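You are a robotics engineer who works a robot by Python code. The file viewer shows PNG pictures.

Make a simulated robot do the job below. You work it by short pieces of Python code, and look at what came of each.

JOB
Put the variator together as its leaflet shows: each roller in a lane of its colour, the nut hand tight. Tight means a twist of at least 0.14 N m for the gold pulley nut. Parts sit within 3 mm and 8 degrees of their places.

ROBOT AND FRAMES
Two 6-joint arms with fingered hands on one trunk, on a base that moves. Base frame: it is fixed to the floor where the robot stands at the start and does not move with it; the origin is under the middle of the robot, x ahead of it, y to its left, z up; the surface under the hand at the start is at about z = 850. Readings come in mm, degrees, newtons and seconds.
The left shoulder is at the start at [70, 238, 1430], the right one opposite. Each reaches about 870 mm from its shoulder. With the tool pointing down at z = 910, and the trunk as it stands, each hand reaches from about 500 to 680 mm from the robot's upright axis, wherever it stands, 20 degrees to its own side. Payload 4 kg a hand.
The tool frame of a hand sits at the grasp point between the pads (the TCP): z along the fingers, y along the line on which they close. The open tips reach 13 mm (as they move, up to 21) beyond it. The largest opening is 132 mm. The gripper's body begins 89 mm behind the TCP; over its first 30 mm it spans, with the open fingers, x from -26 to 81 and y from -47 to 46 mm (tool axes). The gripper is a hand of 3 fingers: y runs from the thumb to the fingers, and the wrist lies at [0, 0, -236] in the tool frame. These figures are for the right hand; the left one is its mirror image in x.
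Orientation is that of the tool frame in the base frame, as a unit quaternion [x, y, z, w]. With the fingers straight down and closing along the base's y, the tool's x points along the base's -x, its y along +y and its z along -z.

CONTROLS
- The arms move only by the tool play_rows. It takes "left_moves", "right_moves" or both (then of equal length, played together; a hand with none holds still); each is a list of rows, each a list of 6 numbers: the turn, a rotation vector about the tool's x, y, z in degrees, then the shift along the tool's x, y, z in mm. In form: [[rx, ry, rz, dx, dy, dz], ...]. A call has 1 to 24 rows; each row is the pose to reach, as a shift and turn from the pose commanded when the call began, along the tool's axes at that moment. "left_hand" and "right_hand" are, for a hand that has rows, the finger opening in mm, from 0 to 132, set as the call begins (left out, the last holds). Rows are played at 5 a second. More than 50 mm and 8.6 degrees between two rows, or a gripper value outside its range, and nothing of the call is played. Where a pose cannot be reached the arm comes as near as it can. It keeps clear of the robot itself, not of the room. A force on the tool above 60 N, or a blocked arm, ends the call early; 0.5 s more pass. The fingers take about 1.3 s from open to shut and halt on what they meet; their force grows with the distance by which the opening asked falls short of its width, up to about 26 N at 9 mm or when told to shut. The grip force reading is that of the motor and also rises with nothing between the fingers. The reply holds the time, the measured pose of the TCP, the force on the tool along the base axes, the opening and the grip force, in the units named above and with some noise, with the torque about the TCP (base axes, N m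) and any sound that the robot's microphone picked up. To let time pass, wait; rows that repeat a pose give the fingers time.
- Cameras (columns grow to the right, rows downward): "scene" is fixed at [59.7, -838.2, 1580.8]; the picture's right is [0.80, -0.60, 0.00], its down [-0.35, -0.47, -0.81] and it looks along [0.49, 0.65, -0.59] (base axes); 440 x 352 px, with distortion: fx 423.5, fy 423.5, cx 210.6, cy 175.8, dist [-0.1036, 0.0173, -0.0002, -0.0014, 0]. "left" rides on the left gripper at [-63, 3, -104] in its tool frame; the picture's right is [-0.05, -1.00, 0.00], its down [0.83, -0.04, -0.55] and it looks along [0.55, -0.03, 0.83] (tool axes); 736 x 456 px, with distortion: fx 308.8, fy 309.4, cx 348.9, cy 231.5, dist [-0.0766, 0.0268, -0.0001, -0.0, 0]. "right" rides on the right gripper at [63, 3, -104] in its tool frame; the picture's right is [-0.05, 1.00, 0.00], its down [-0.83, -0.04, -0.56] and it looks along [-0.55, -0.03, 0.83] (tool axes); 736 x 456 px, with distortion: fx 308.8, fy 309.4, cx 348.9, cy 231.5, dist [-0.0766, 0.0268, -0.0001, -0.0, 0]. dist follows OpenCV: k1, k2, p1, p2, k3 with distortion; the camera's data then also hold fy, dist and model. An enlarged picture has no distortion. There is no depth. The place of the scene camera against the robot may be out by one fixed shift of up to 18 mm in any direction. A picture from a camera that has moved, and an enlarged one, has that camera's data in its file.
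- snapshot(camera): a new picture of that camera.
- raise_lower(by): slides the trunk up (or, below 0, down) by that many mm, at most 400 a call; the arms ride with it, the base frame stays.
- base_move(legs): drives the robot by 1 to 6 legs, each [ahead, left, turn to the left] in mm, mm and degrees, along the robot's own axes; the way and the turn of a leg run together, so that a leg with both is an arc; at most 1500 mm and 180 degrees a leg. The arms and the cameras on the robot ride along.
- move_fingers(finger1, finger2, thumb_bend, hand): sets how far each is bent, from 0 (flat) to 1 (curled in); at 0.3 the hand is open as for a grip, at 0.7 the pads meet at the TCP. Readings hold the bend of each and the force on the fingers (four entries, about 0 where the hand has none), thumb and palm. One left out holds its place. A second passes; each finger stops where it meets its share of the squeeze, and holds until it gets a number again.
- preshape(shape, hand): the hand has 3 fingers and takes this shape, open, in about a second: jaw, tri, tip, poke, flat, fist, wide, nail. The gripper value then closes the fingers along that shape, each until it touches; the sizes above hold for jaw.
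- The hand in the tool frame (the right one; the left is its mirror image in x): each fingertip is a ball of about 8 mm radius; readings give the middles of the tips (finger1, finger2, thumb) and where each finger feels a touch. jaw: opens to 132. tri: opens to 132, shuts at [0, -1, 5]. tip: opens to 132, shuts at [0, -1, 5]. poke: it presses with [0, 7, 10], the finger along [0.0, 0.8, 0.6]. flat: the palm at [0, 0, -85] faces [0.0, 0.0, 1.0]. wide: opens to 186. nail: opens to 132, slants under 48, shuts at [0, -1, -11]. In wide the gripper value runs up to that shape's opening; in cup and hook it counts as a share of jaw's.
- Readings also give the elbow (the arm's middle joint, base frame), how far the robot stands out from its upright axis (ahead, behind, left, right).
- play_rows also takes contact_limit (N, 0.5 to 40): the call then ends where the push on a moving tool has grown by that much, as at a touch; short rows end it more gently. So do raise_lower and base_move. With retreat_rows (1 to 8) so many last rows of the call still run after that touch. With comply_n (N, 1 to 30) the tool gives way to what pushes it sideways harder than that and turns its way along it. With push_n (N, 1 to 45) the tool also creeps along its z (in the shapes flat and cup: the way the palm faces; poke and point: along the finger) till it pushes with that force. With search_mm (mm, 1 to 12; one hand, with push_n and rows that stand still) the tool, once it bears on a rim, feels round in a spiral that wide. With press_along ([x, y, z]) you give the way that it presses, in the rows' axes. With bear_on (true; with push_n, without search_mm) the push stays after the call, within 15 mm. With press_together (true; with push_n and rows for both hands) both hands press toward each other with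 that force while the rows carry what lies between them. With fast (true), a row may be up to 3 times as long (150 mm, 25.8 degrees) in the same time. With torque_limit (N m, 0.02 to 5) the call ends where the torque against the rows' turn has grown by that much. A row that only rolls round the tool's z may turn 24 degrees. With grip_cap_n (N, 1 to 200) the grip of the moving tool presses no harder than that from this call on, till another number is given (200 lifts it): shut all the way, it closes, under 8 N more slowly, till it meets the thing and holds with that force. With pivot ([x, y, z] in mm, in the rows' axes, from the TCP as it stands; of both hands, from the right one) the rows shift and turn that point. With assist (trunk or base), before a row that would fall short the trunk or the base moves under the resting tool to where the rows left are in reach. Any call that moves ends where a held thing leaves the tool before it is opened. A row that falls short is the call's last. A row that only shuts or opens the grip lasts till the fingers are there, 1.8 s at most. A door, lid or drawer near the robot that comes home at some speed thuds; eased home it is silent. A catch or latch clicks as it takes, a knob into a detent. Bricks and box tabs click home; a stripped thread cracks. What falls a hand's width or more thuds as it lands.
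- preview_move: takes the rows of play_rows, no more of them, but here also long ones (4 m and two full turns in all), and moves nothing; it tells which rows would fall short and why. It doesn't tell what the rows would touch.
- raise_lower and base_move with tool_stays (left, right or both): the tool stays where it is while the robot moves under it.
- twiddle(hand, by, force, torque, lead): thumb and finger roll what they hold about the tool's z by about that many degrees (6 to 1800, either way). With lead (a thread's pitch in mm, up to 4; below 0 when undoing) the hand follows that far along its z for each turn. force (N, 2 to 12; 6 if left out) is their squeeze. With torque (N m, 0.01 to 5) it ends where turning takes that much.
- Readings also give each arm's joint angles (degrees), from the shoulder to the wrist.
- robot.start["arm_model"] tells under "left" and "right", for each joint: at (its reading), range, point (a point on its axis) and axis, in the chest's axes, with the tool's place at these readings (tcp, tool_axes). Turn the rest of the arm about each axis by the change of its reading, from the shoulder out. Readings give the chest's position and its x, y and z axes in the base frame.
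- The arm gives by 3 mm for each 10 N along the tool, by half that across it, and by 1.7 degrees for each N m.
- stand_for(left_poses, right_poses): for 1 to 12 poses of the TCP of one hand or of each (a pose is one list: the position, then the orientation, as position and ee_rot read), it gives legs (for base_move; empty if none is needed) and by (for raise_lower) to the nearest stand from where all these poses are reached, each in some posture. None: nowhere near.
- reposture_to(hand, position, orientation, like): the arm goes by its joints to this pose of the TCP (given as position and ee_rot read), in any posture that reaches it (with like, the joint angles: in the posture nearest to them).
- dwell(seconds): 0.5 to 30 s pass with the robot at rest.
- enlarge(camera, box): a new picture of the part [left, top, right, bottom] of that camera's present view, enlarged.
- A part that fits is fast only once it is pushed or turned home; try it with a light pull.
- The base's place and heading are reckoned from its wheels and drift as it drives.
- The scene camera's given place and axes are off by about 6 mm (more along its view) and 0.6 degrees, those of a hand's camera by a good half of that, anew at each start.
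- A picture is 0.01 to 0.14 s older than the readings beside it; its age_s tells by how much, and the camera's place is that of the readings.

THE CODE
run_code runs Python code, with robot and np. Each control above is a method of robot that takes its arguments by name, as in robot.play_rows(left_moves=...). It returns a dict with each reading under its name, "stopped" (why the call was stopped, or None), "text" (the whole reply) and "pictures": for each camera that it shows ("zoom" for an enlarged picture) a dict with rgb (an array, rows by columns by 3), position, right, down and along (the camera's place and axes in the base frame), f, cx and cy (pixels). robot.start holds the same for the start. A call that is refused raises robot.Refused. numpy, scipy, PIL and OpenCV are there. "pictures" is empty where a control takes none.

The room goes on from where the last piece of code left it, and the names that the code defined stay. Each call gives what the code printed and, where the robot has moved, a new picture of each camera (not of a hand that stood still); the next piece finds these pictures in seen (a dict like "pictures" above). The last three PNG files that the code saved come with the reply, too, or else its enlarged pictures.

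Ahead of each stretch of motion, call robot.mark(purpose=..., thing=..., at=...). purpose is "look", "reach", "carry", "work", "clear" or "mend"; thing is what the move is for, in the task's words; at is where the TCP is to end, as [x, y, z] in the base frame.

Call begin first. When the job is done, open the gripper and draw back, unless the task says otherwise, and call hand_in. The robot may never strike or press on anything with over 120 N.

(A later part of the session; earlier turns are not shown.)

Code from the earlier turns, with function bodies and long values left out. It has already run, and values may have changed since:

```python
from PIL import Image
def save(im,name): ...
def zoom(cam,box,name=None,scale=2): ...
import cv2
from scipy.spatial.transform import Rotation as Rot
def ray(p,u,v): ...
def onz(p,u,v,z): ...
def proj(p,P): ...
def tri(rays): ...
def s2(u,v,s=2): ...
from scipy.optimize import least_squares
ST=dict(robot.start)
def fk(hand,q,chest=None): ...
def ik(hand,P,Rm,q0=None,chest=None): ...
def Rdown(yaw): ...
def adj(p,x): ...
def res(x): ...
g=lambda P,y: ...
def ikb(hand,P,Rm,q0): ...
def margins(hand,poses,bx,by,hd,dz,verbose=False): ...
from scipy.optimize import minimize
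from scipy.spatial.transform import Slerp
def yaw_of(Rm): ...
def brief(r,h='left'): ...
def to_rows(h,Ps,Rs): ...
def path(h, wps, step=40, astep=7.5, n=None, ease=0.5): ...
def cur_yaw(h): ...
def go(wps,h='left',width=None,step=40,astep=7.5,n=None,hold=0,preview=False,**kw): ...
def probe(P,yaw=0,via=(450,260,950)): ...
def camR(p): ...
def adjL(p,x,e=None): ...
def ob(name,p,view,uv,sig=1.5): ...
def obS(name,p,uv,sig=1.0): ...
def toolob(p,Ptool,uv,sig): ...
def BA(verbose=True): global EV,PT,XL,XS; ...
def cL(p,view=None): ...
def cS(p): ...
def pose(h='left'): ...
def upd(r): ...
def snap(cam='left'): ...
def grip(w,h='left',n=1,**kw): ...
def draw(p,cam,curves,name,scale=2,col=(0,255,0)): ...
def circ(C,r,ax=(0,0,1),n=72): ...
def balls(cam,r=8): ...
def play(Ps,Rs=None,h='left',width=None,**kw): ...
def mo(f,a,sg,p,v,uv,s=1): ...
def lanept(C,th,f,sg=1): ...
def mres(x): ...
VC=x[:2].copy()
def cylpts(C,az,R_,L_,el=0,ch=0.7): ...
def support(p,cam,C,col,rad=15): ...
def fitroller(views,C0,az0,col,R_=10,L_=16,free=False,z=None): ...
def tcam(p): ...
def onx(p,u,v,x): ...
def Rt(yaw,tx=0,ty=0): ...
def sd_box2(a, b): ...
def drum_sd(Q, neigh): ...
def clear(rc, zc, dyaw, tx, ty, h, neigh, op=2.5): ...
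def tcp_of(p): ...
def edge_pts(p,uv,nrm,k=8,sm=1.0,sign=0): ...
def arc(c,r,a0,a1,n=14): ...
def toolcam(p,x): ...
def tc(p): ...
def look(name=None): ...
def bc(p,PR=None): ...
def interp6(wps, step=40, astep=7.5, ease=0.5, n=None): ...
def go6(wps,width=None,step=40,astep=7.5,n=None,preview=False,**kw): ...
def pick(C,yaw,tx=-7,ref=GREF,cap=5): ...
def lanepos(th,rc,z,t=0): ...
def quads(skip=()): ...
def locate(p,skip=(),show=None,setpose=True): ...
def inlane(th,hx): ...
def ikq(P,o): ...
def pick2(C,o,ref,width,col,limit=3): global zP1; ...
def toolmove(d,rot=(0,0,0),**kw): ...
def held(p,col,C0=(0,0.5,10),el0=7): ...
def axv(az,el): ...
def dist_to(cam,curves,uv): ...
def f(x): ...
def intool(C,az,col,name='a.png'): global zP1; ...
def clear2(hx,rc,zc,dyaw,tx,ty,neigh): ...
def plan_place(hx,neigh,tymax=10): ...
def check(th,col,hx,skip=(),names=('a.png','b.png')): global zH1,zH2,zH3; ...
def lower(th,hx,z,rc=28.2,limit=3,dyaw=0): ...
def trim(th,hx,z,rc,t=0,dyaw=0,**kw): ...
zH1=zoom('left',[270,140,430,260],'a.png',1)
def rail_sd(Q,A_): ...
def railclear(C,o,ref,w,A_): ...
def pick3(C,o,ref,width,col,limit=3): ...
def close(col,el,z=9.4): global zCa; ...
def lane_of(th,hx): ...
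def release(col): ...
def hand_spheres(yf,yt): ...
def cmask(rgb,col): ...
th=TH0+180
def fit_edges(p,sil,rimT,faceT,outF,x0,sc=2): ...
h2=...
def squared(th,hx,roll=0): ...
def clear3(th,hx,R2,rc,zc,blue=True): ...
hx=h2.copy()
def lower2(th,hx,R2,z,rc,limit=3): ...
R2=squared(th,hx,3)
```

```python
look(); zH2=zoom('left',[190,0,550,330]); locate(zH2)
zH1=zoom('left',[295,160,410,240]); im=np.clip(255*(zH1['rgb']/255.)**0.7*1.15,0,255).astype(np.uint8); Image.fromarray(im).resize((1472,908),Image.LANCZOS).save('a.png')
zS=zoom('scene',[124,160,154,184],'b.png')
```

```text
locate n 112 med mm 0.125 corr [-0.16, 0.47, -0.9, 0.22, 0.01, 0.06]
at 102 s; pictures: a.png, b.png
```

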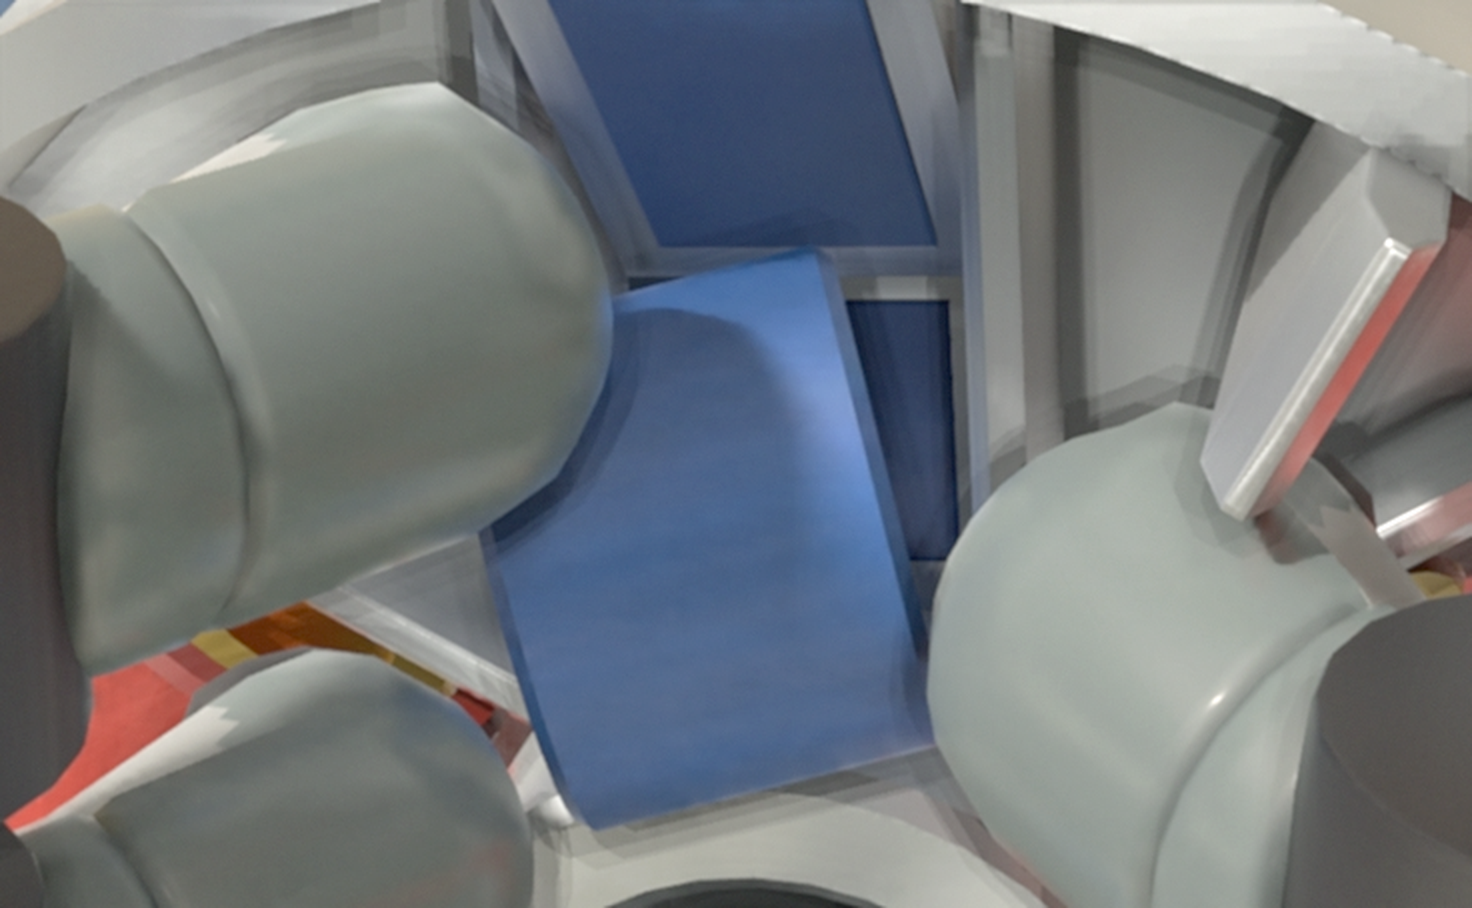

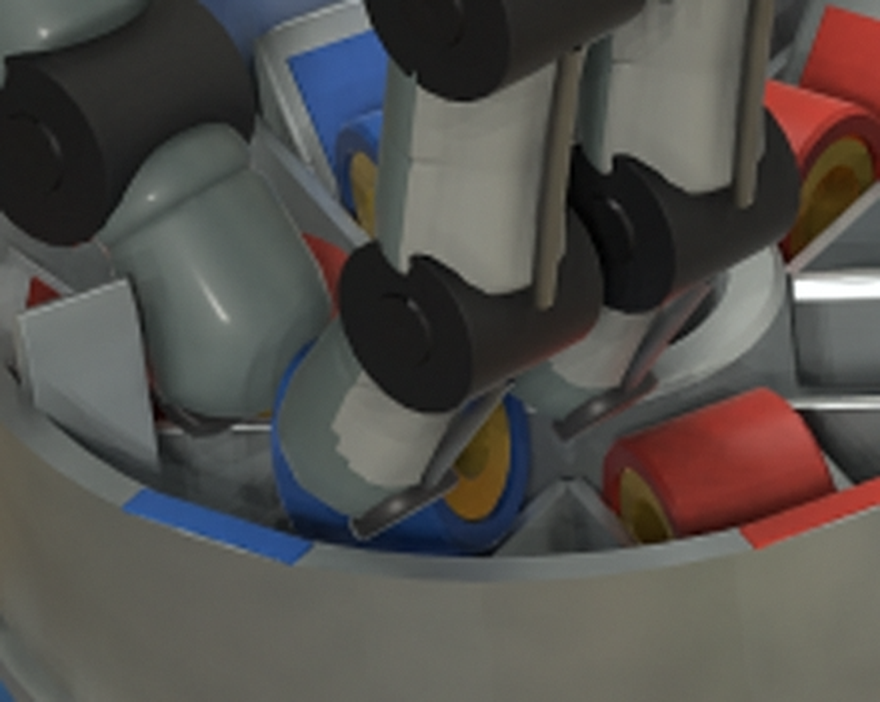

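```python
def hull_res(cam,x,pts,k):
    Hh=cv2.convexHull(proj(cam,np.vstack(cylpts(x[:3],x[3],9.9,15,x[4]))).astype(np.float32))
    return [cv2.pointPolygonTest(Hh,tuple(map(float,u)),True)/k for u in pts]
DS=np.array([6.3,2.0])  # scene overlay offset (px of zS) seen on the rim marks
cl=bc(zH1); cs=dict(cS(zS)); cs['cx']+=DS[0]; cs['cy']+=DS[1]
Lp=[s2(*u) for u in [(620,297),(810,248),(832,262),(870,400),(905,540),(925,650),(930,748),(598,829),(565,795),(520,680),(480,540)]]
Sp=[s2(*u) for u in [(273,440),(280,385),(305,347),(283,500),(530,450),(522,505),(512,395)]]
def f(x):
    C=x[:3];a=axv(x[3],x[4])
    return np.r_[hull_res(cl,x,Lp,14),hull_res(cs,x,Sp,5),(proj(cs,C+a*7.0)[0]-s2(470,452))/8]
s=least_squares(f,[*lanepos(th,29,924,1),th+90+12,0],diff_step=1e-4,x_scale=[1,1,1,5,5]); xr=s.x; print(xr,np.round(s.fun,1).tolist())
a=np.radians(th); d=xr[:2]-VC; print('r',d@[np.cos(a),np.sin(a)],'t',d@[-np.sin(a),np.cos(a)],'z',xr[2],'daz',xr[3]-th-90,'el',xr[4])
walls=[np.array([lanepos(th,18,915,s*t),lanepos(th,45,915,s*t)]) for s in(-1,1) for t in (9.2,10.6)]
draw(zH1,cl,cylpts(xr[:3],xr[3],9.9,15,xr[4])[2:]+walls,'a.png',1); draw(zS,cs,cylpts(xr[:3],xr[3],9.9,15,xr[4])[:2]+walls,'b.png')
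P,Rm=pose(); Rl=Rot.from_euler('z',-th,degrees=True).as_matrix(); print((np.array(ST['left_fingertips'])@Rm.T+P-[*VC,0])@Rl.T)
Q=(np.vstack(cylpts(xr[:3],xr[3],9.9,15,xr[4]))-[*VC,0])@Rl.T; near=Q[np.abs(Q[:,2]-915)<0.6]; print(near)
```

```text
[444.  -19.9 923.4 306.5  14.5] [-0.0, -0.0, 0.1, 0.0, 0.0, 0.2, -0.1, -0.1, 0.1, 0.0, -0.1, 0.1, -0.3, -0.3, 0.2, -0.2, -0.2, 0.7, -0.1, -0.5]
r 28.82651646983518 t 0.5977589745468017 z 923.4160575467034 daz 10.686220938181833 el 14.472129862441298
[[ 42.4   8.4 935.4]
 [ 19.   14.6 933.6]
 [ 26.7 -18.1 929.1]]
[[ 36.7  -2.9 915. ]
 [ 36.   -2.8 914.4]
 [ 22.9  -5.4 914.9]
 [ 22.4  -5.7 915.5]
 [ 28.1   9.7 915.6]
 [ 27.2   9.5 915.5]
 [ 26.4   9.3 915.6]
 [ 36.3  -3.7 915.3]
 [ 35.7  -3.7 914.8]
 [ 24.1  -5.9 914.7]
 [ 23.5  -6.1 915.2]]
at 102 s; pictures: a.png, b.png
```

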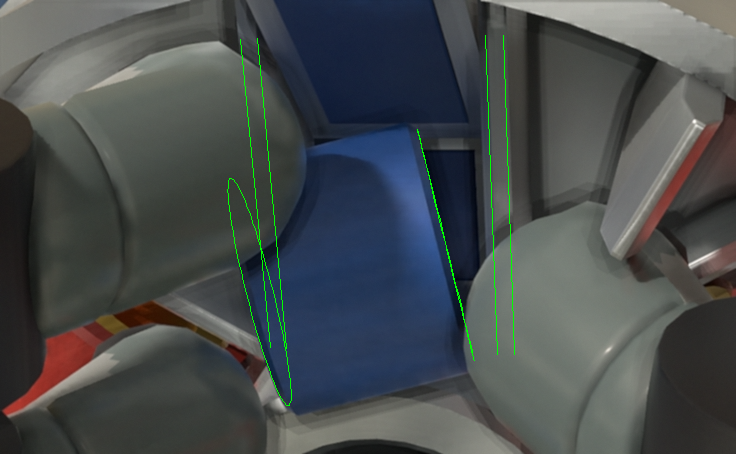

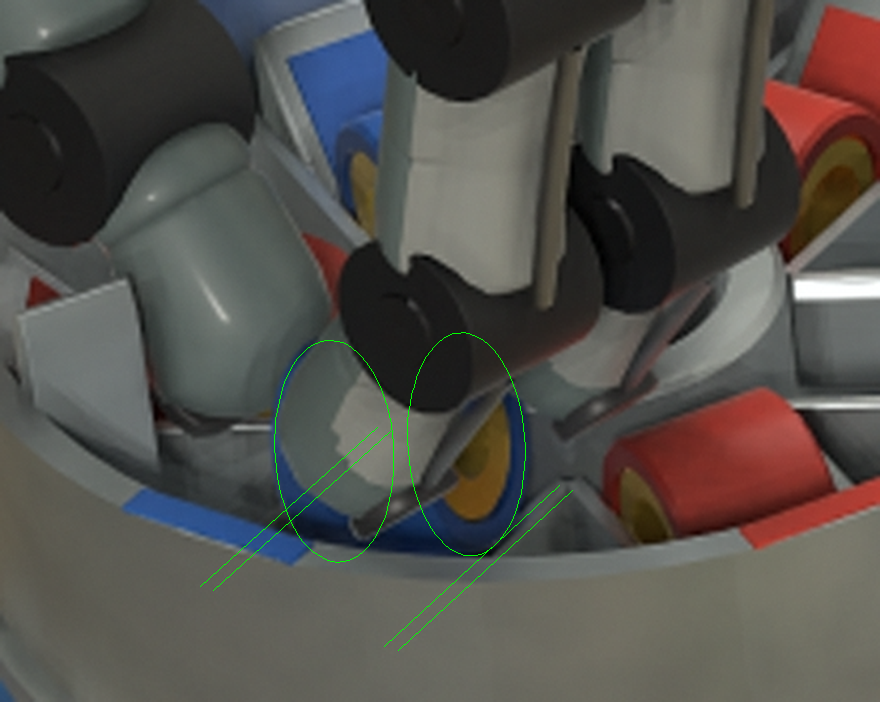

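```python
P,Rm=pose(); Rl=Rot.from_euler('z',-th,degrees=True).as_matrix(); VC3=np.array([*VC,0])
Cr=Rl@(xr[:3]-VC3); ar=Rl@axv(xr[3],xr[4])
def roll_sd(Q):
    d=Q-Cr; s=d@ar; return sd_box2(np.linalg.norm(d-s[:,None]*ar,axis=1)-9.4,np.abs(s)-7.0)-0.5
def hs(y1,y2,yt):
    S_=hand_spheres(0,yt); S_[:11,1]+=y1; S_[11:22,1]+=y2; return S_
def ev(Pl,Rll,ys,detail=False):
    S_=hs(*ys); Q=S_[:,:3]@Rll.T+Pl; dr=roll_sd(Q)-S_[:,3]; Qm=Q*[1,-1,1]; D=drum_sd(Qm,1)
    env={k:[round(float((v-S_[:,3])[i:i+11].min()),1) for i in (0,11,22)] for k,v in D.items()}
    return [round(float(dr[i:i+11].min()),1) for i in (0,11,22)],env
Pl=Rl@(P-VC3); Rll=Rl@Rm
print('now',ev(Pl,Rll,(13.9,16.6,15.1))); print('roller in tool',Rll.T@(Cr-Pl),Rll.T@ar)
def cand(x):
    R2=Rot.from_rotvec(np.radians(x[3:6])).as_matrix()@Rll; th_=Rll@[0,-15.1,4]+Pl
    return th_+x[:3]-R2@[0,-15.1,4],R2
def geom(x):
    P2,R2=cand(x); out=[]
    for tip in ([-12,13,5.2],[12,13,5.2],[0,-13.5,4]):
        d=R2@tip+P2-Cr; d=d-(d@ar)*ar; up=np.array([0,0,1.])-ar[2]*ar; up/=np.linalg.norm(up); out.append((d@np.cross(ar,up),d@up))
    return np.array(out)
def cost(x):
    P2,R2=cand(x); r=[]
    for ys in ((15.3,15.3,15.3),(13,13,14)):
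        S_=hs(*ys); Q=S_[:,:3]@R2.T+P2
        for k,v in drum_sd(Q*[1,-1,1],1).items(): r.append(max(0,(0.3 if k!='nb' else -0.6)-(v-S_[:,3]).min())*4)
        if ys[0]>15: r.append(max(0,-0.2-(roll_sd(Q)-S_[:,3]).min())*4)
    g=geom(x); r+=[(g[0,0]+g[1,0])*.4,max(0,(g[0,1]+g[1,1])/2-5)*1,max(0,g[2,1]-4.5)*1.2,g[2,0]*.3]
    return np.r_[r,x[3:]*0.06,x[:3]*.05]
s=least_squares(cost,[1,1,-3,0,0,6],diff_step=1e-2,x_scale=[1,1,1,3,3,3]); xx=s.x; print(xx,s.cost); P2,R2=cand(xx); print(geom(xx)); print(ev(P2,R2,(15.3,15.3,15.3))); print(ev(P2,R2,(13,13,14))); print('roller in tool',R2.T@(Cr-P2),R2.T@ar)
```

```text
now ([0.5, 2.4, 0.1], {'hub': [21.1, 5.2, 7.6], 'sleeve': [24.8, 6.3, 12.0], 'shaft': [29.4, 10.3, 17.8], 'rim': [2.8, 20.8, 10.1], 'rib': [21.5, 31.6, 1.3], 'wall': [11.3, 10.9, 6.3], 'nb': [19.4, 0.9, -0.8]})
roller in tool [ 1.5  2.  13.4] [ 0.3  1.  -0.1]
[ 1.3  1.7 -3.6  1.  -1.2  5.6] 4.48665766428811
[[13.6  6.9]
 [-9.5  2.5]
 [-3.4  5.9]]
([-0.3, 1.3, -0.3], {'hub': [19.6, 1.4, 6.6], 'sleeve': [23.8, 3.0, 12.1], 'shaft': [28.8, 8.4, 18.1], 'rim': [2.3, 22.2, 8.2], 'rib': [25.6, 32.0, 0.1], 'wall': [9.5, 7.5, 3.2], 'nb': [15.3, -0.9, -0.9]})
([-1.8, -0.9, -1.6], {'hub': [18.8, 0.3, 6.1], 'sleeve': [23.0, 1.5, 11.5], 'shaft': [27.8, 7.0, 17.5], 'rim': [2.8, 23.6, 9.1], 'rib': [23.3, 30.1, 0.3], 'wall': [8.3, 5.8, 2.1], 'nb': [16.1, -0.2, -0.2]})
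roller in tool [0.5 0.9 9.9] [ 0.2  1.  -0. ]
at 102 s; pictures: none, as the robot has not moved
```

```python
Ps=[];Rs=[]
for w in ([.4,0,.4,.4,.4,.4],[.8,.3,.85,.8,.8,.8],[1,1,1,1,1,1]):
    a_,b_=cand(xx*w); Ps.append(Rl.T@a_+VC3); Rs.append(Rl.T@b_)
robot.mark(purpose="mend",thing="blue roller",at=Ps[-1].tolist())
r=play(Ps,Rs,width=13.3,contact_limit=4); print(ST['left_fingertips'],ST['left_finger forces'],ST.get('left_touch'))
def lookroller():
    global zH1,zH2,zS
    look(); zH2=zoom('left',[190,0,550,330]); locate(zH2)
    zH1=zoom('left',[295,160,410,240]); im=np.clip(255*(zH1['rgb']/255.)**0.7*1.15,0,255).astype(np.uint8); Image.fromarray(im).resize((1472,908),Image.LANCZOS).save('a.png')
    zS=zoom('scene',[124,160,154,184],'b.png')
lookroller()
```

```text
t 103.5 stop stopped in row 3 (left hand): the force on the tool changed by as much as was asked; the commanded pose now lies on the row's line, as far along as the tool got P [442.7 -15.2 935.2] yaw -156.2 z [-0.024, -0.273, -0.962] F [-1.7, 1.9, 2.1] T [0.02, -0.03, -0.02] w 10.8 gf 0.1 q [-15.5, 16.6, 0.0, 113.4, 31.6, -93.1, -47.9]
  > left joints allow a turn about the tool's z of: [120.0, -220.0]
  > stopped in row 3 (left hand): the force on the tool changed by as much as was asked; the commanded pose now lies on the row's line, as far along as the tool got
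[[-11.4, 12.0, 5.0], [12.2, 14.5, 4.5], [0.2, -15.1, 3.8]] [1.7, 0.0, 0.0, 0.1, 2.2, 0.0] [[-5.9, 9.1, 7.8], None, [0.4, -9.2, 5.0]]
locate n 95 med mm 0.155 corr [0.05, 0.3, -0.87, 0.42, -0.1, 0.07]
at 104 s; pictures: scene, left, a.png, b.png
```

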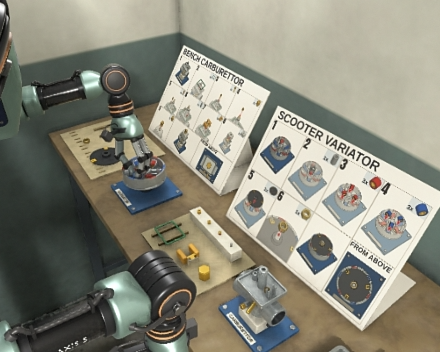

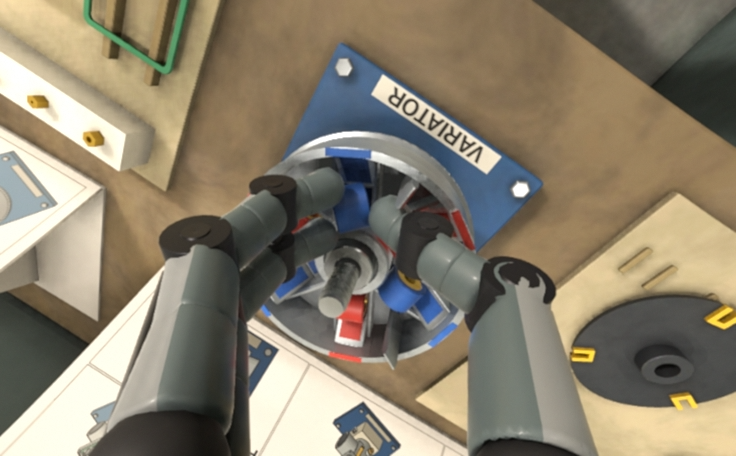

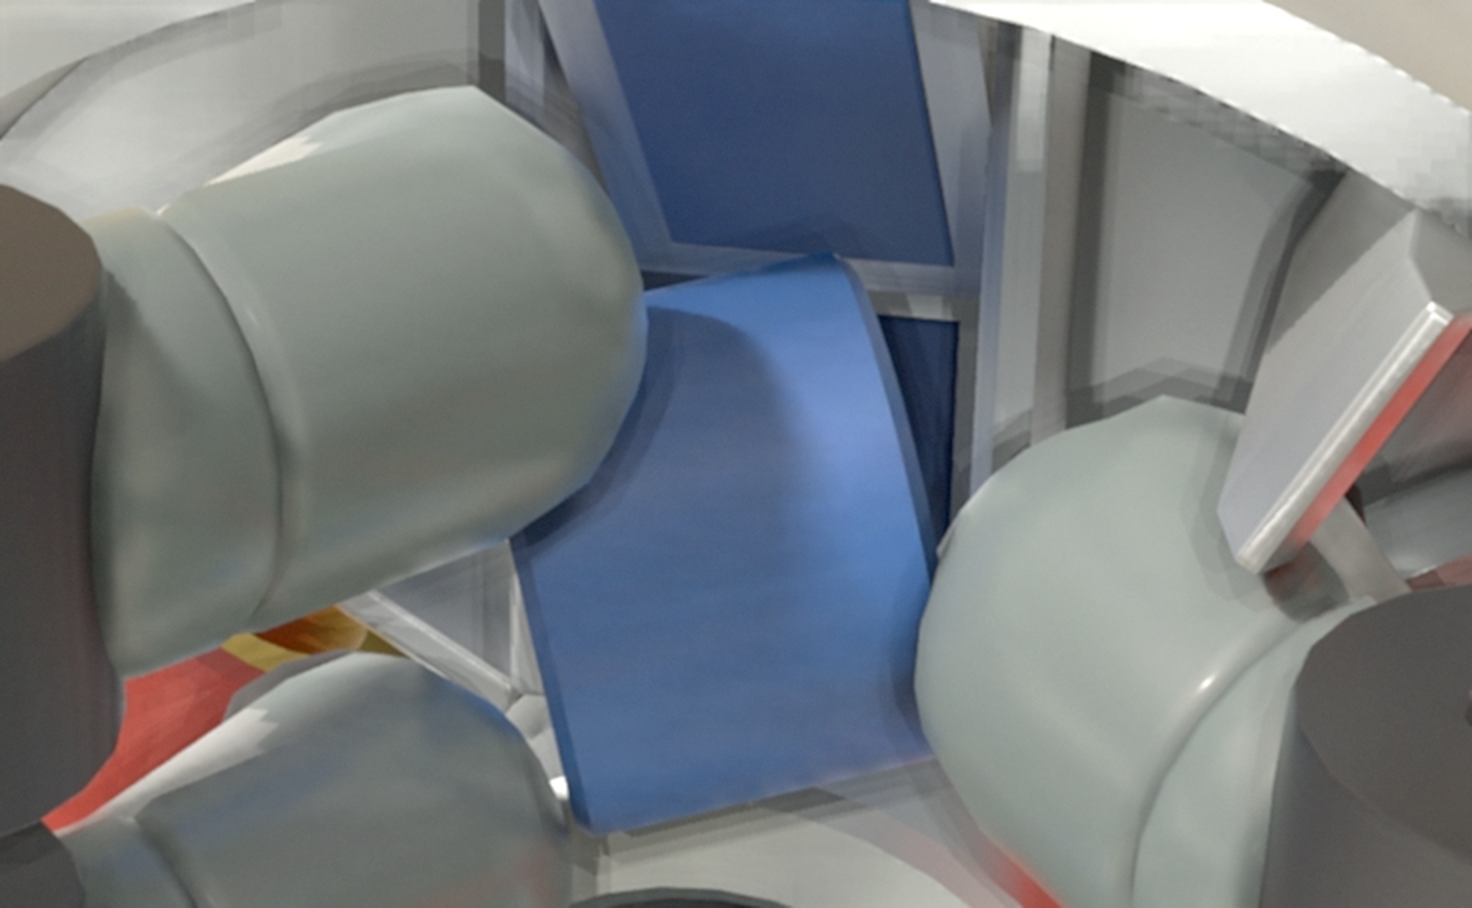

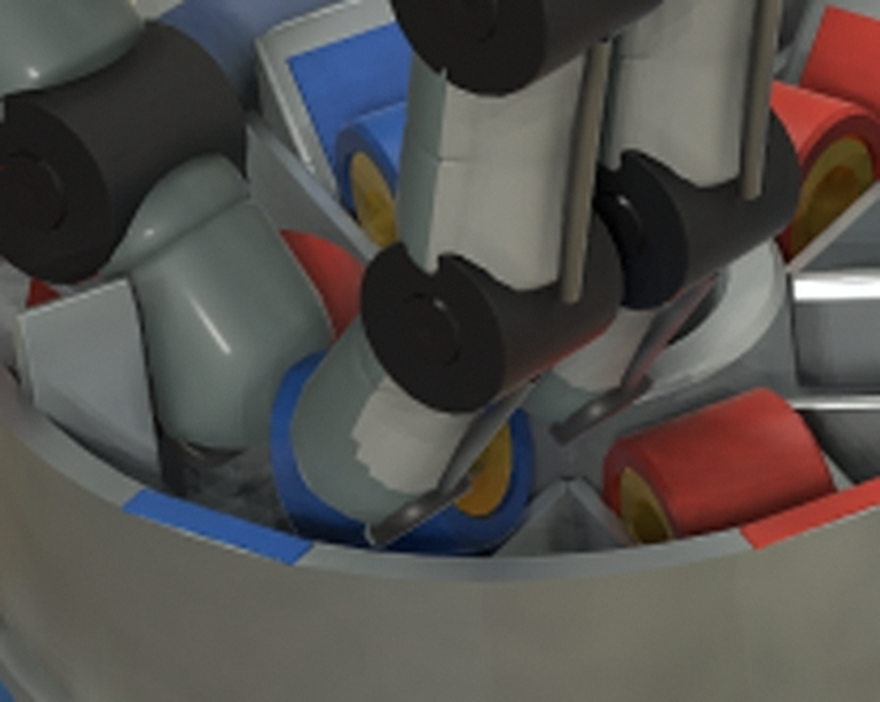

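```python
P,Rm=pose(); tv=np.array([-np.sin(np.radians(th)),np.cos(np.radians(th)),0]); rv=np.array([np.cos(np.radians(th)),np.sin(np.radians(th)),0])
r=play([P-0.7*tv+[0,0,0.5],P-1.2*tv+[0,0,0.9]],width=0,grip_cap_n=3); print(ST['left_fingertips'],ST['left_finger forces'],ST.get('left_touch'))
lookroller()
```

```text
t 104.4 stop None P [444.6 -16.7 935.3] yaw -156.2 z [-0.021, -0.275, -0.961] F [-1.1, -1.4, 2.6] T [-0.04, -0.02, -0.06] w 8.0 gf 3.0 q [-15.6, 16.8, 0.0, 113.5, 31.9, -93.1, -47.8]
  > left joints allow a turn about the tool's z of: [120.0, -220.0]
[[-12.4, 10.6, 5.9], [12.1, 12.3, 5.5], [0.2, -15.5, 5.2]] [2.7, 2.4, 0.0, 0.0, 3.7, 0.0] [[-6.3, 8.3, 7.5], [13.9, 8.9, 12.4], [0.4, -9.7, 5.7]]
locate n 96 med mm 0.111 corr [-1.31, 1.01, -0.53, 0.49, -0.03, 0.04]
at 104 s; pictures: scene, left, a.png, b.png
```

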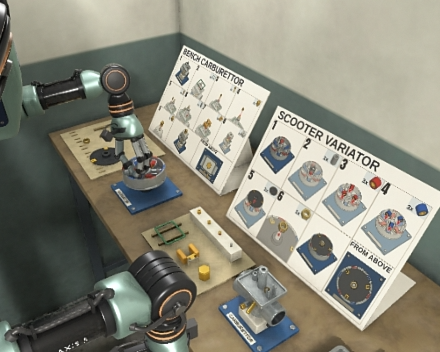

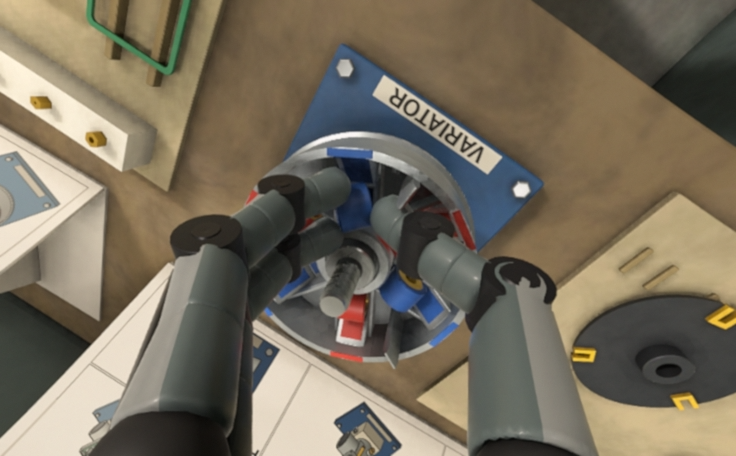

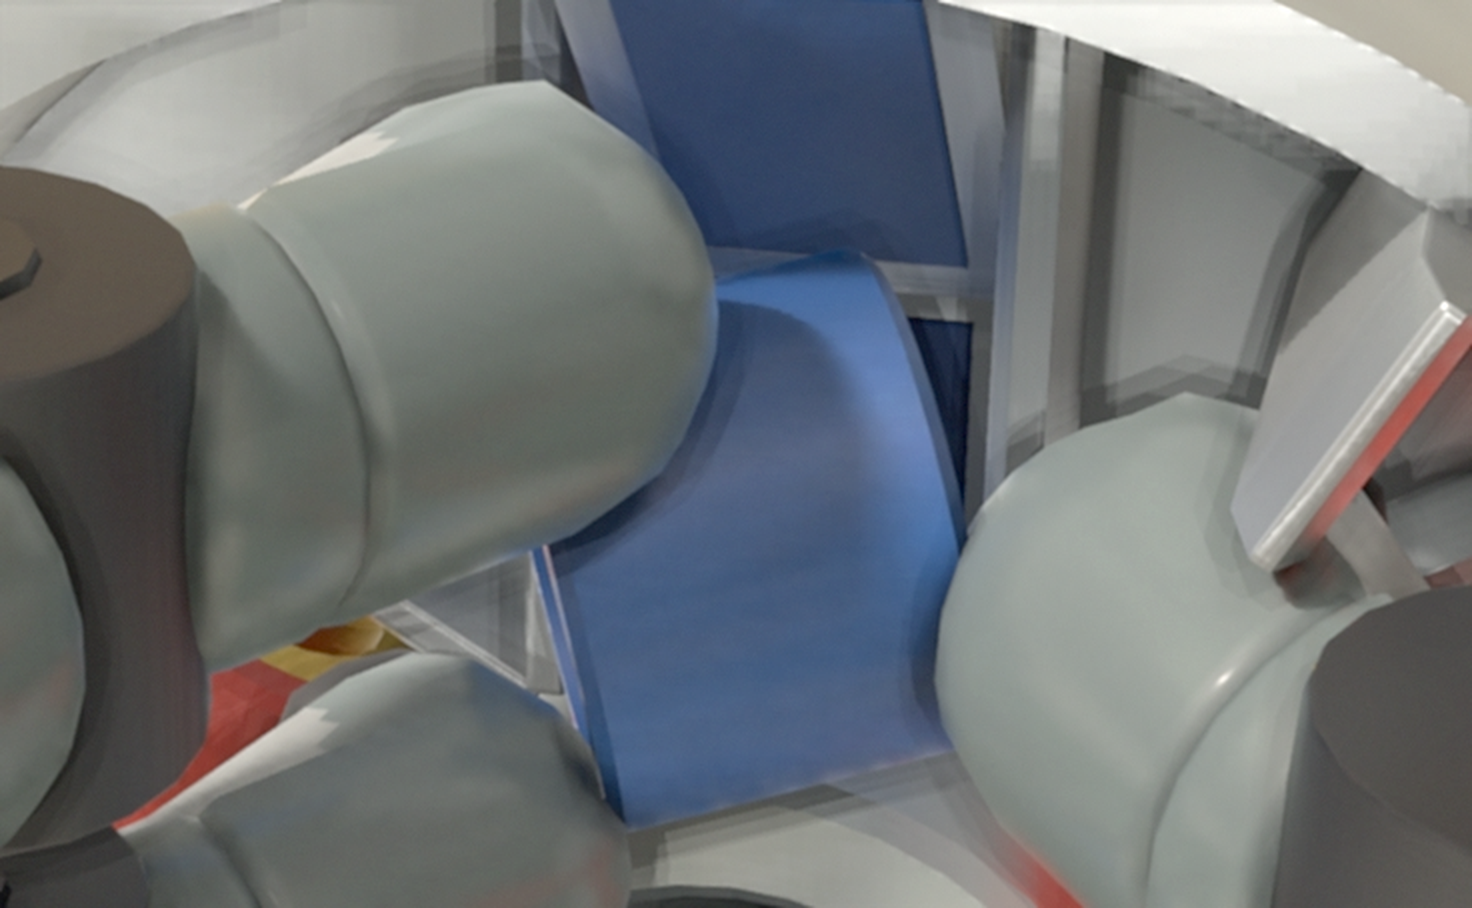

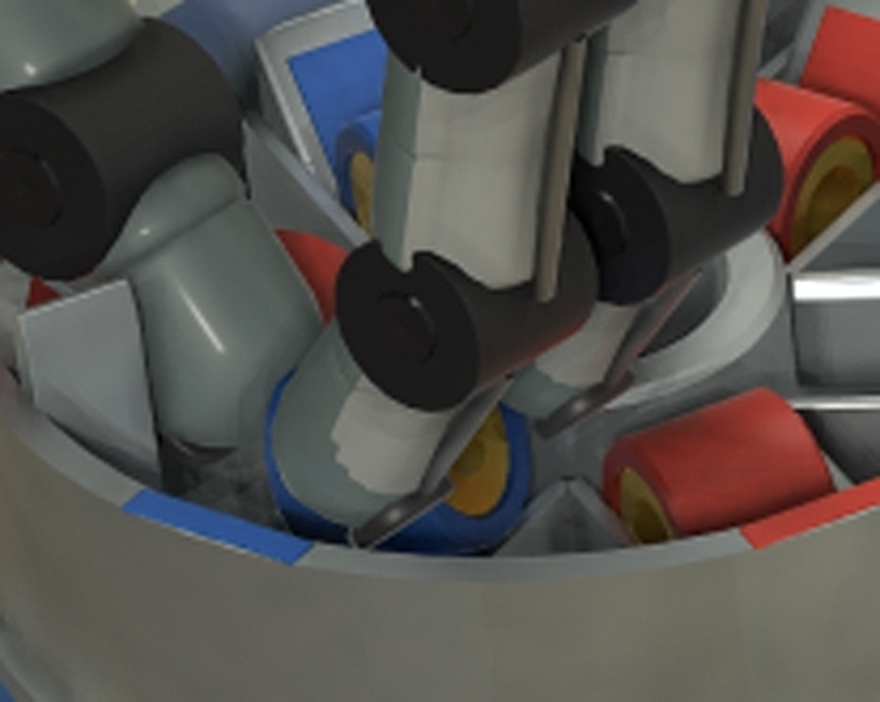

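```python
def fit_stuck(Lp,Sp,Sc,x0):
    cl=bc(zH1); cs=dict(cS(zS)); cs['cx']+=DS[0]; cs['cy']+=DS[1]; Lp=[s2(*u) for u in Lp]; Sp=[s2(*u) for u in Sp]
    def f(x):
        C=x[:3];a=axv(x[3],x[4]); r=np.r_[hull_res(cl,x,Lp,14),hull_res(cs,x,Sp,5)]
        return r if Sc is None else np.r_[r,(proj(cs,C+a*7.0)[0]-s2(*Sc))/8]
    s=least_squares(f,x0,diff_step=1e-4,x_scale=[1,1,1,5,5]); xr=s.x; print(np.round(s.fun,1).tolist())
    c_=Rl@(xr[:3]-VC3); print('lane',c_,'daz %.1f el %.1f'%(xr[3]-th-90,xr[4]))
    walls=[np.array([lanepos(th,18,915,s*t),lanepos(th,45,915,s*t)]) for s in(-1,1) for t in (9.2,10.6)]
    draw(zH1,cl,cylpts(xr[:3],xr[3],9.9,15,xr[4])[2:]+walls,'a.png',1); draw(zS,cs,cylpts(xr[:3],xr[3],9.9,15,xr[4])[:2]+walls,'b.png')
    P,Rm=pose(); a=Rm.T@axv(xr[3],xr[4]); hx=np.r_[Rm.T@(xr[:3]-P),np.degrees(np.arctan2(a[1],a[0])),np.degrees(np.arcsin(a[2]))]; print('in tool',hx); return xr,hx
xr,hx=fit_stuck([(725,280),(845,252),(878,262),(915,350),(950,470),(963,535),(950,749),(635,828),(580,735),(555,630),(535,555)],[(265,440),(272,395),(290,374),(275,495),(530,455),(522,505),(515,410)],(473,456),xr)
P,Rm=pose(); print((np.array(ST['left_fingertips'])@Rm.T+P-VC3)@Rl.T)
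for roll in (-8,0,8):
  for zc in (925,927):
    R2=squared(th,hx,roll); print(roll,zc,np.round(Rl@R2[:,2],2).tolist(),clear3(th,hx,R2,28.3,zc),((np.array(ST['left_fingertips'])-hx[:3])@(Rl@R2).T+[28.3,0,zc]).round(1).tolist())
```

```text
[0.0, -0.0, 0.0, 0.0, -0.2, -0.2, 0.1, -0.3, -0.1, -0.1, -0.2, -0.3, -0.6, 0.0, 0.1, -0.5, -0.1, 0.2, -0.5, -0.5]
lane [ 28.6  -0.1 922. ] daz 12.6 el 18.6
in tool [ 1.2  0.6 13.1 76.8 -7. ]
[[ 41.4   7.  933. ]
 [ 17.1  10.2 930.8]
 [ 27.9 -17.7 925.9]]
-8 925 [0.28, -0.12, -0.95] {'hub': 1.4, 'sleeve': 4.5, 'shaft': 9.8, 'rim': 2.2, 'rib': 6.3, 'wall': 5.2, 'nb': -3.9} [[41.3, 7.4, 935.5], [19.0, 14.7, 928.4], [22.9, -14.8, 933.6]]
-8 927 [0.28, -0.12, -0.95] {'hub': 3.0, 'sleeve': 5.0, 'shaft': 9.9, 'rim': 2.3, 'rib': 6.3, 'wall': 6.8, 'nb': -1.9} [[41.3, 7.4, 937.5], [19.0, 14.7, 930.4], [22.9, -14.8, 935.6]]
0 925 [0.15, -0.12, -0.98] {'hub': 2.7, 'sleeve': 5.3, 'shaft': 10.8, 'rim': 0.1, 'rib': 5.0, 'wall': 6.5, 'nb': -2.7} [[42.7, 7.4, 933.6], [19.5, 14.7, 929.6], [24.1, -14.8, 934.3]]
0 927 [0.15, -0.12, -0.98] {'hub': 3.4, 'sleeve': 5.9, 'shaft': 10.8, 'rim': 1.1, 'rib': 5.0, 'wall': 8.2, 'nb': -1.9} [[42.7, 7.4, 935.6], [19.5, 14.7, 931.6], [24.1, -14.8, 936.3]]
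8 925 [0.01, -0.12, -0.99] {'hub': 3.0, 'sleeve': 6.2, 'shaft': 11.4, 'rim': -1.5, 'rib': 3.4, 'wall': 7.6, 'nb': -2.3} [[43.7, 7.4, 931.5], [20.3, 14.7, 930.8], [25.5, -14.8, 934.8]]
8 927 [0.01, -0.12, -0.99] {'hub': 4.0, 'sleeve': 7.0, 'shaft': 11.4, 'rim': -0.9, 'rib': 3.6, 'wall': 9.5, 'nb': -0.5} [[43.7, 7.4, 933.5], [20.3, 14.7, 932.8], [25.5, -14.8, 936.8]]
at 104 s; pictures: a.png, b.png
```

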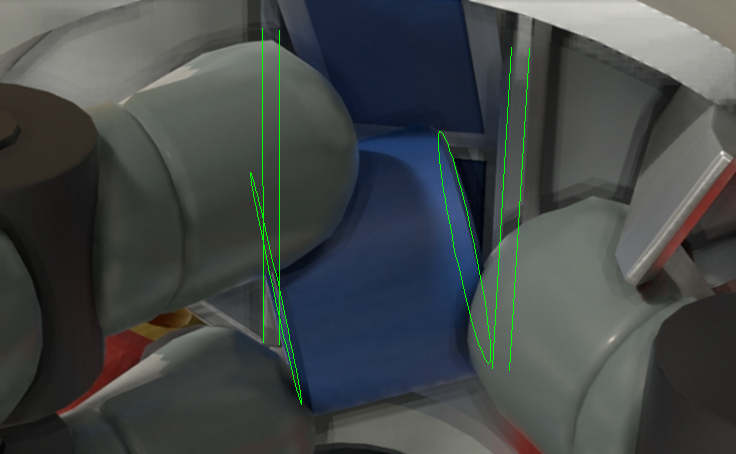

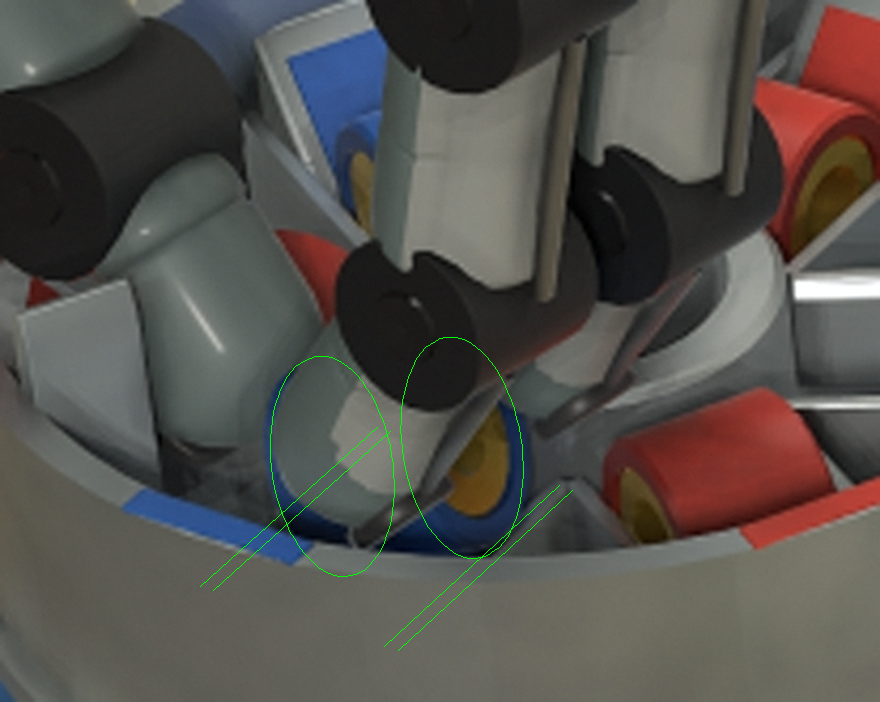

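```python
Cr=Rl@(xr[:3]-VC3); ar=Rl@axv(xr[3],xr[4]); Pl=Rl@(P-VC3); Rll=Rl@Rm
def hs(y1,y2,yt):
    S_=[]
    for x_,y in ((-12,y1),(12,y2)):
        ang=np.radians(32-(y-14)*0.55)
        for s in np.linspace(0,1,8): S_.append((x_,y+24.7*np.sin(ang)*s,5.2-24.7*np.cos(ang)*s,7.7+0.8*s))
        for dx in (-3.9,0,3.9): S_.append((x_+dx,y-0.3+(y-14)*.08,12.9-(y-14)*.03,1.3))
    return np.vstack([S_,hand_spheres(0,yt)[22:]])
def env_all(Q):
    # lane frame of the 205.8 lane, unmirrored
    D=drum_sd(Q*[1,-1,1],1); a=np.radians(90); r=Q[:,1]; t=Q[:,0]
    D['rib2']=sd_box2(sd_box2(np.abs(r-47.5)-5.2,np.abs(t)-1),Q[:,2]-939.4); D.pop('shaft'); return D
def ev2(Pl,Rll,ys):
    S_=hs(*ys); Q=S_[:,:3]@Rll.T+Pl; dr=roll_sd(Q)-S_[:,3]; out={'roller':[round(float(dr[i:i+11].min()),1) for i in (0,11,22)]}
    for k,v in env_all(Q).items():
        c=[round(float((v-S_[:,3])[i:i+11].min()),1) for i in (0,11,22)]
        if min(c)<3: out[k]=c
    return out
for y2 in (12.3,18,24,30,40,50,56,62,74): print(y2,ev2(Pl,Rll,(18,y2,15.5)))
TT=np.array([0,-15.5,4.6])
def cand(x):
    R2=Rot.from_rotvec(np.radians(x[3:6])).as_matrix()@Rll; return Rll@TT+Pl+x[:3]-R2@TT,R2
def geom(x):
    P2,R2=cand(x); out=[]; up=np.array([0,0,1.])-ar[2]*ar; up/=np.linalg.norm(up)
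    for tip in ([-12,14,5.2],TT):
        d=R2@tip+P2-Cr; out.append((d@np.cross(ar,up),d@up,d@ar))
    return np.array(out)
for xx in ([0,0,0,-10,0,12],[-0.5,0.3,-0.5,-10,0,14],[-0.5,0.5,-1,-10,-3,14],[-0.5,0.5,-1,-12,-3,14]):
    P2,R2=cand(np.array(xx)); print(xx,geom(np.array(xx)).round(1).tolist(),((np.array([[-12,19,5.2],[12,74,5],TT]))@R2.T+P2).round(1).tolist(),ev2(P2,R2,(19,74,15.5)))
```

```text
12.3 {'roller': [3.3, -0.5, -1.1], 'hub': [21.3, -0.1, 7.6], 'sleeve': [25.0, 1.5, 12.6], 'rim': [2.5, 24.6, 8.4], 'rib': [26.9, 28.7, 0.2], 'nb': [16.0, 2.1, -0.6]}
18 {'roller': [3.3, 5.0, -1.1], 'rim': [2.5, 21.3, 8.4], 'rib': [26.9, 33.3, 0.2], 'nb': [16.0, -0.3, -0.6]}
24 {'roller': [3.3, 10.8, -1.1], 'rim': [2.5, 17.2, 8.4], 'rib': [26.9, 38.4, 0.2], 'nb': [16.0, 0.0, -0.6]}
30 {'roller': [3.3, 16.6, -1.1], 'rim': [2.5, 12.7, 8.4], 'rib': [26.9, 43.7, 0.2], 'nb': [16.0, 2.7, -0.6]}
40 {'roller': [3.3, 26.3, -1.1], 'rim': [2.5, 5.1, 8.4], 'rib': [26.9, 52.6, 0.2], 'nb': [16.0, 8.2, -0.6]}
50 {'roller': [3.3, 35.9, -1.1], 'rim': [2.5, 1.9, 8.4], 'rib': [26.9, 61.8, 0.2], 'nb': [16.0, 15.1, -0.6]}
56 {'roller': [3.3, 41.7, -1.1], 'rim': [2.5, 3.1, 8.4], 'rib': [26.9, 67.3, 0.2], 'nb': [16.0, 19.7, -0.6]}
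62 {'roller': [3.3, 47.5, -1.1], 'rim': [2.5, 5.7, 8.4], 'rib': [26.9, 72.8, 0.2], 'nb': [16.0, 24.8, -0.6]}
74 {'roller': [3.3, 59.1, -1.1], 'rim': [2.5, 14.8, 8.4], 'rib': [26.9, 83.0, 0.2], 'nb': [16.0, 35.5, -0.6]}
[0, 0, 0, -10, 0, 12] [[9.0, 3.2, 13.3], [-4.4, 9.8, -14.8]] [[33.9, 18.1, 929.6], [1.0, 68.3, 930.6], [28.0, -17.8, 926.5]] {'roller': [2.9, 57.2, -1.2], 'rib': [30.8, 86.8, -0.4], 'nb': [6.1, 28.0, -0.5]}
[-0.5, 0.3, -0.5, -10, 0, 14] [[7.6, 2.4, 14.0], [-4.8, 9.2, -14.6]] [[32.2, 18.6, 929.0], [-2.4, 67.6, 930.2], [27.5, -17.5, 926.0]] {'roller': [3.6, 57.6, -1.5], 'rib': [31.5, 87.5, -0.1], 'nb': [4.3, 28.5, -0.9]}
[-0.5, 0.5, -1, -10, -3, 14] [[7.3, 2.3, 14.2], [-4.8, 8.6, -14.6]] [[31.9, 18.8, 929.0], [-3.0, 67.6, 928.7], [27.5, -17.3, 925.5]] {'roller': [3.8, 57.6, -1.6], 'rib': [31.7, 87.9, 0.4], 'nb': [3.9, 28.4, -1.0]}
[-0.5, 0.5, -1, -12, -3, 14] [[7.3, 1.3, 13.9], [-4.8, 8.6, -14.6]] [[31.9, 18.9, 927.8], [-3.0, 67.7, 925.6], [27.5, -17.3, 925.5]] {'roller': [3.5, 57.2, -1.6], 'rib': [31.8, 88.4, 0.4], 'nb': [3.5, 27.7, -0.9]}
at 104 s; pictures: none, as the robot has not moved
```

```python
def cost(x):
    P2,R2=cand(x); r=[]
    for ys in ((18.5,74,15.5),(15,74,15.5)):
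        S_=hs(*ys); Q=S_[:,:3]@R2.T+P2
        for k,v in env_all(Q).items(): r.append(max(0,(0.5 if k!='nb' else -0.2)-(v-S_[:,3]).min())*4)
        if ys[0]>16: d=roll_sd(Q)-S_[:,3]; r+=[max(0,0.7-d[:11].min())*3,(d[22:].min()+0.5)*3]
    g=geom(x); r+=[g[0,0]*.35,(g[0,1]-2)*.4,g[1,0]*.4,max(0,g[1,1]-3)*.6]
    return np.r_[r,x[3:]*0.09]
s=least_squares(cost,[1,1,-2,-8,-8,14],diff_step=1e-2,x_scale=[1,1,1,3,3,3]); xx=s.x; P2,R2=cand(xx)
print(xx,s.cost,geom(xx).round(1).tolist(),((np.array([[-12,18.5,5.2],[12,74,5],TT]))@R2.T+P2).round(1).tolist())
for w in (.25,.5,.75,1): print(w,ev2(*cand(xx*w),(18.5,74,15.5)))
Pw,Rw=Rl.T@P2+VC3,Rl.T@R2; print(ik('left',Pw,Rw)[:2])
```

```text
[  0.4   0.2  -1.1 -16.7 -10.9  18.6] 16.235133586810402 [[5.1, -0.6, 14.0], [-4.0, 8.7, -15.1]] [[29.3, 18.4, 925.6], [-9.3, 63.8, 915.2], [28.4, -17.6, 925.4]]
0.25 {'roller': [2.7, 58.6, -1.2], 'rib': [28.7, 84.8, 0.2], 'nb': [11.9, 31.2, -0.6]}
0.5 {'roller': [2.5, 57.2, -1.2], 'rib': [29.9, 86.6, 0.2], 'nb': [8.0, 28.1, -0.5]}
0.75 {'roller': [2.9, 56.3, -1.2], 'rim': [7.9, 2.8, 9.6], 'rib': [31.0, 88.3, 0.2], 'nb': [4.0, 26.7, -0.5]}
1 {'roller': [2.9, 55.8, -1.2], 'rim': [10.2, 0.7, 9.9], 'rib': [31.8, 88.3, 0.3], 'nb': [-0.2, 26.9, -0.4]}
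(array([  -3.4,    9. ,    0. ,  101.4,   20.6, -109.9,  -30.2]), np.float64(2.4919337600512254e-13))
at 104 s; pictures: none, as the robot has not moved
```

```python
best=None
for x0 in ([0.7,1.3,-4,-12,-6,14],[0.3,0.8,-2.5,-10,-3,12]):
    s=minimize(lambda x:(cost(x)**2).sum(),x0,method='Nelder-Mead',options=dict(maxfev=1500,initial_simplex=np.array(x0)+np.vstack([np.zeros(6),np.diag([.7,.7,1,3,3,3])])))
    if best is None or s.fun<best.fun: best=s
xx=best.x; P2,R2=cand(xx)
print(xx,best.fun,geom(xx).round(1).tolist(),((np.array([[-12,18.5,5.2],[12,74,5],TT]))@R2.T+P2).round(1).tolist())
for w in (.25,.5,.75,1): print(w,ev2(*cand(xx*w),(18.5,74,15.5)))
Pw,Rw=Rl.T@P2+VC3,Rl.T@R2; print(ik('left',Pw,Rw)[:2])
```

```text
[  0.5  -0.   -0.6 -16.1 -14.3  18. ] 31.954957785577747 [[5.2, 0.7, 14.2], [-4.0, 9.2, -15.1]] [[29.4, 18.2, 926.8], [-8.4, 63.9, 915.1], [28.5, -17.8, 925.9]]
0.25 {'roller': [2.8, 58.5, -1.1], 'rib': [28.6, 84.8, 0.2], 'nb': [12.1, 31.2, -0.5]}
0.5 {'roller': [2.6, 57.2, -1.1], 'rib': [29.8, 86.5, 0.2], 'nb': [8.4, 28.1, -0.5]}
0.75 {'roller': [3.0, 56.1, -1.1], 'rim': [7.9, 2.7, 9.7], 'rib': [30.8, 88.2, 0.2], 'nb': [4.6, 26.5, -0.5]}
1 {'roller': [3.1, 55.5, -1.1], 'rim': [10.2, 0.5, 10.0], 'rib': [31.6, 88.0, 0.3], 'nb': [0.5, 26.4, -0.4]}
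(array([  -2.1,   10.8,    0. ,   99. ,   25.5, -110.5,  -29.9]), np.float64(1.1082283221257037e-13))
at 104 s; pictures: none, as the robot has not moved
```

```python
print(ST['left_bend'])
r=upd(robot.move_fingers(finger1=0.635,finger2=0.3,hand='left')); brief(r); print(ST['left_bend'],ST['left_fingertips'],ST['left_finger forces'],ST.get('left_touch'))
lookroller(); zoom('scene',[112,140,182,196],'c.png')
```

```text
[0.69, 0.68, 0.67]
t 105.7 stop None P [443.3 -14.4 934.5] yaw -156.4 z [-0.024, -0.273, -0.962] F [-2.1, 1.0, 2.2] T [-0.02, 0.0, 0.02] w 15.5 gf 2.1 q [-15.6, 16.9, 0.0, 113.5, 31.9, -93.1, -47.8]
[0.67, 0.63, 0.66] [[-12.4, 13.4, 5.3], [11.2, 17.8, 6.9], [0.5, -15.7, 4.1]] [1.2, 1.5, 0.0, 0.0, 1.2, 0.0] [[-5.8, 11.2, 8.0], [12.8, 16.3, 16.3], [2.4, -19.5, 4.4]]
locate n 97 med mm 0.135 corr [0.16, 0.14, -0.36, 0.6, -0.13, 0.11]
at 106 s; pictures: scene, left, a.png, b.png, c.png
```

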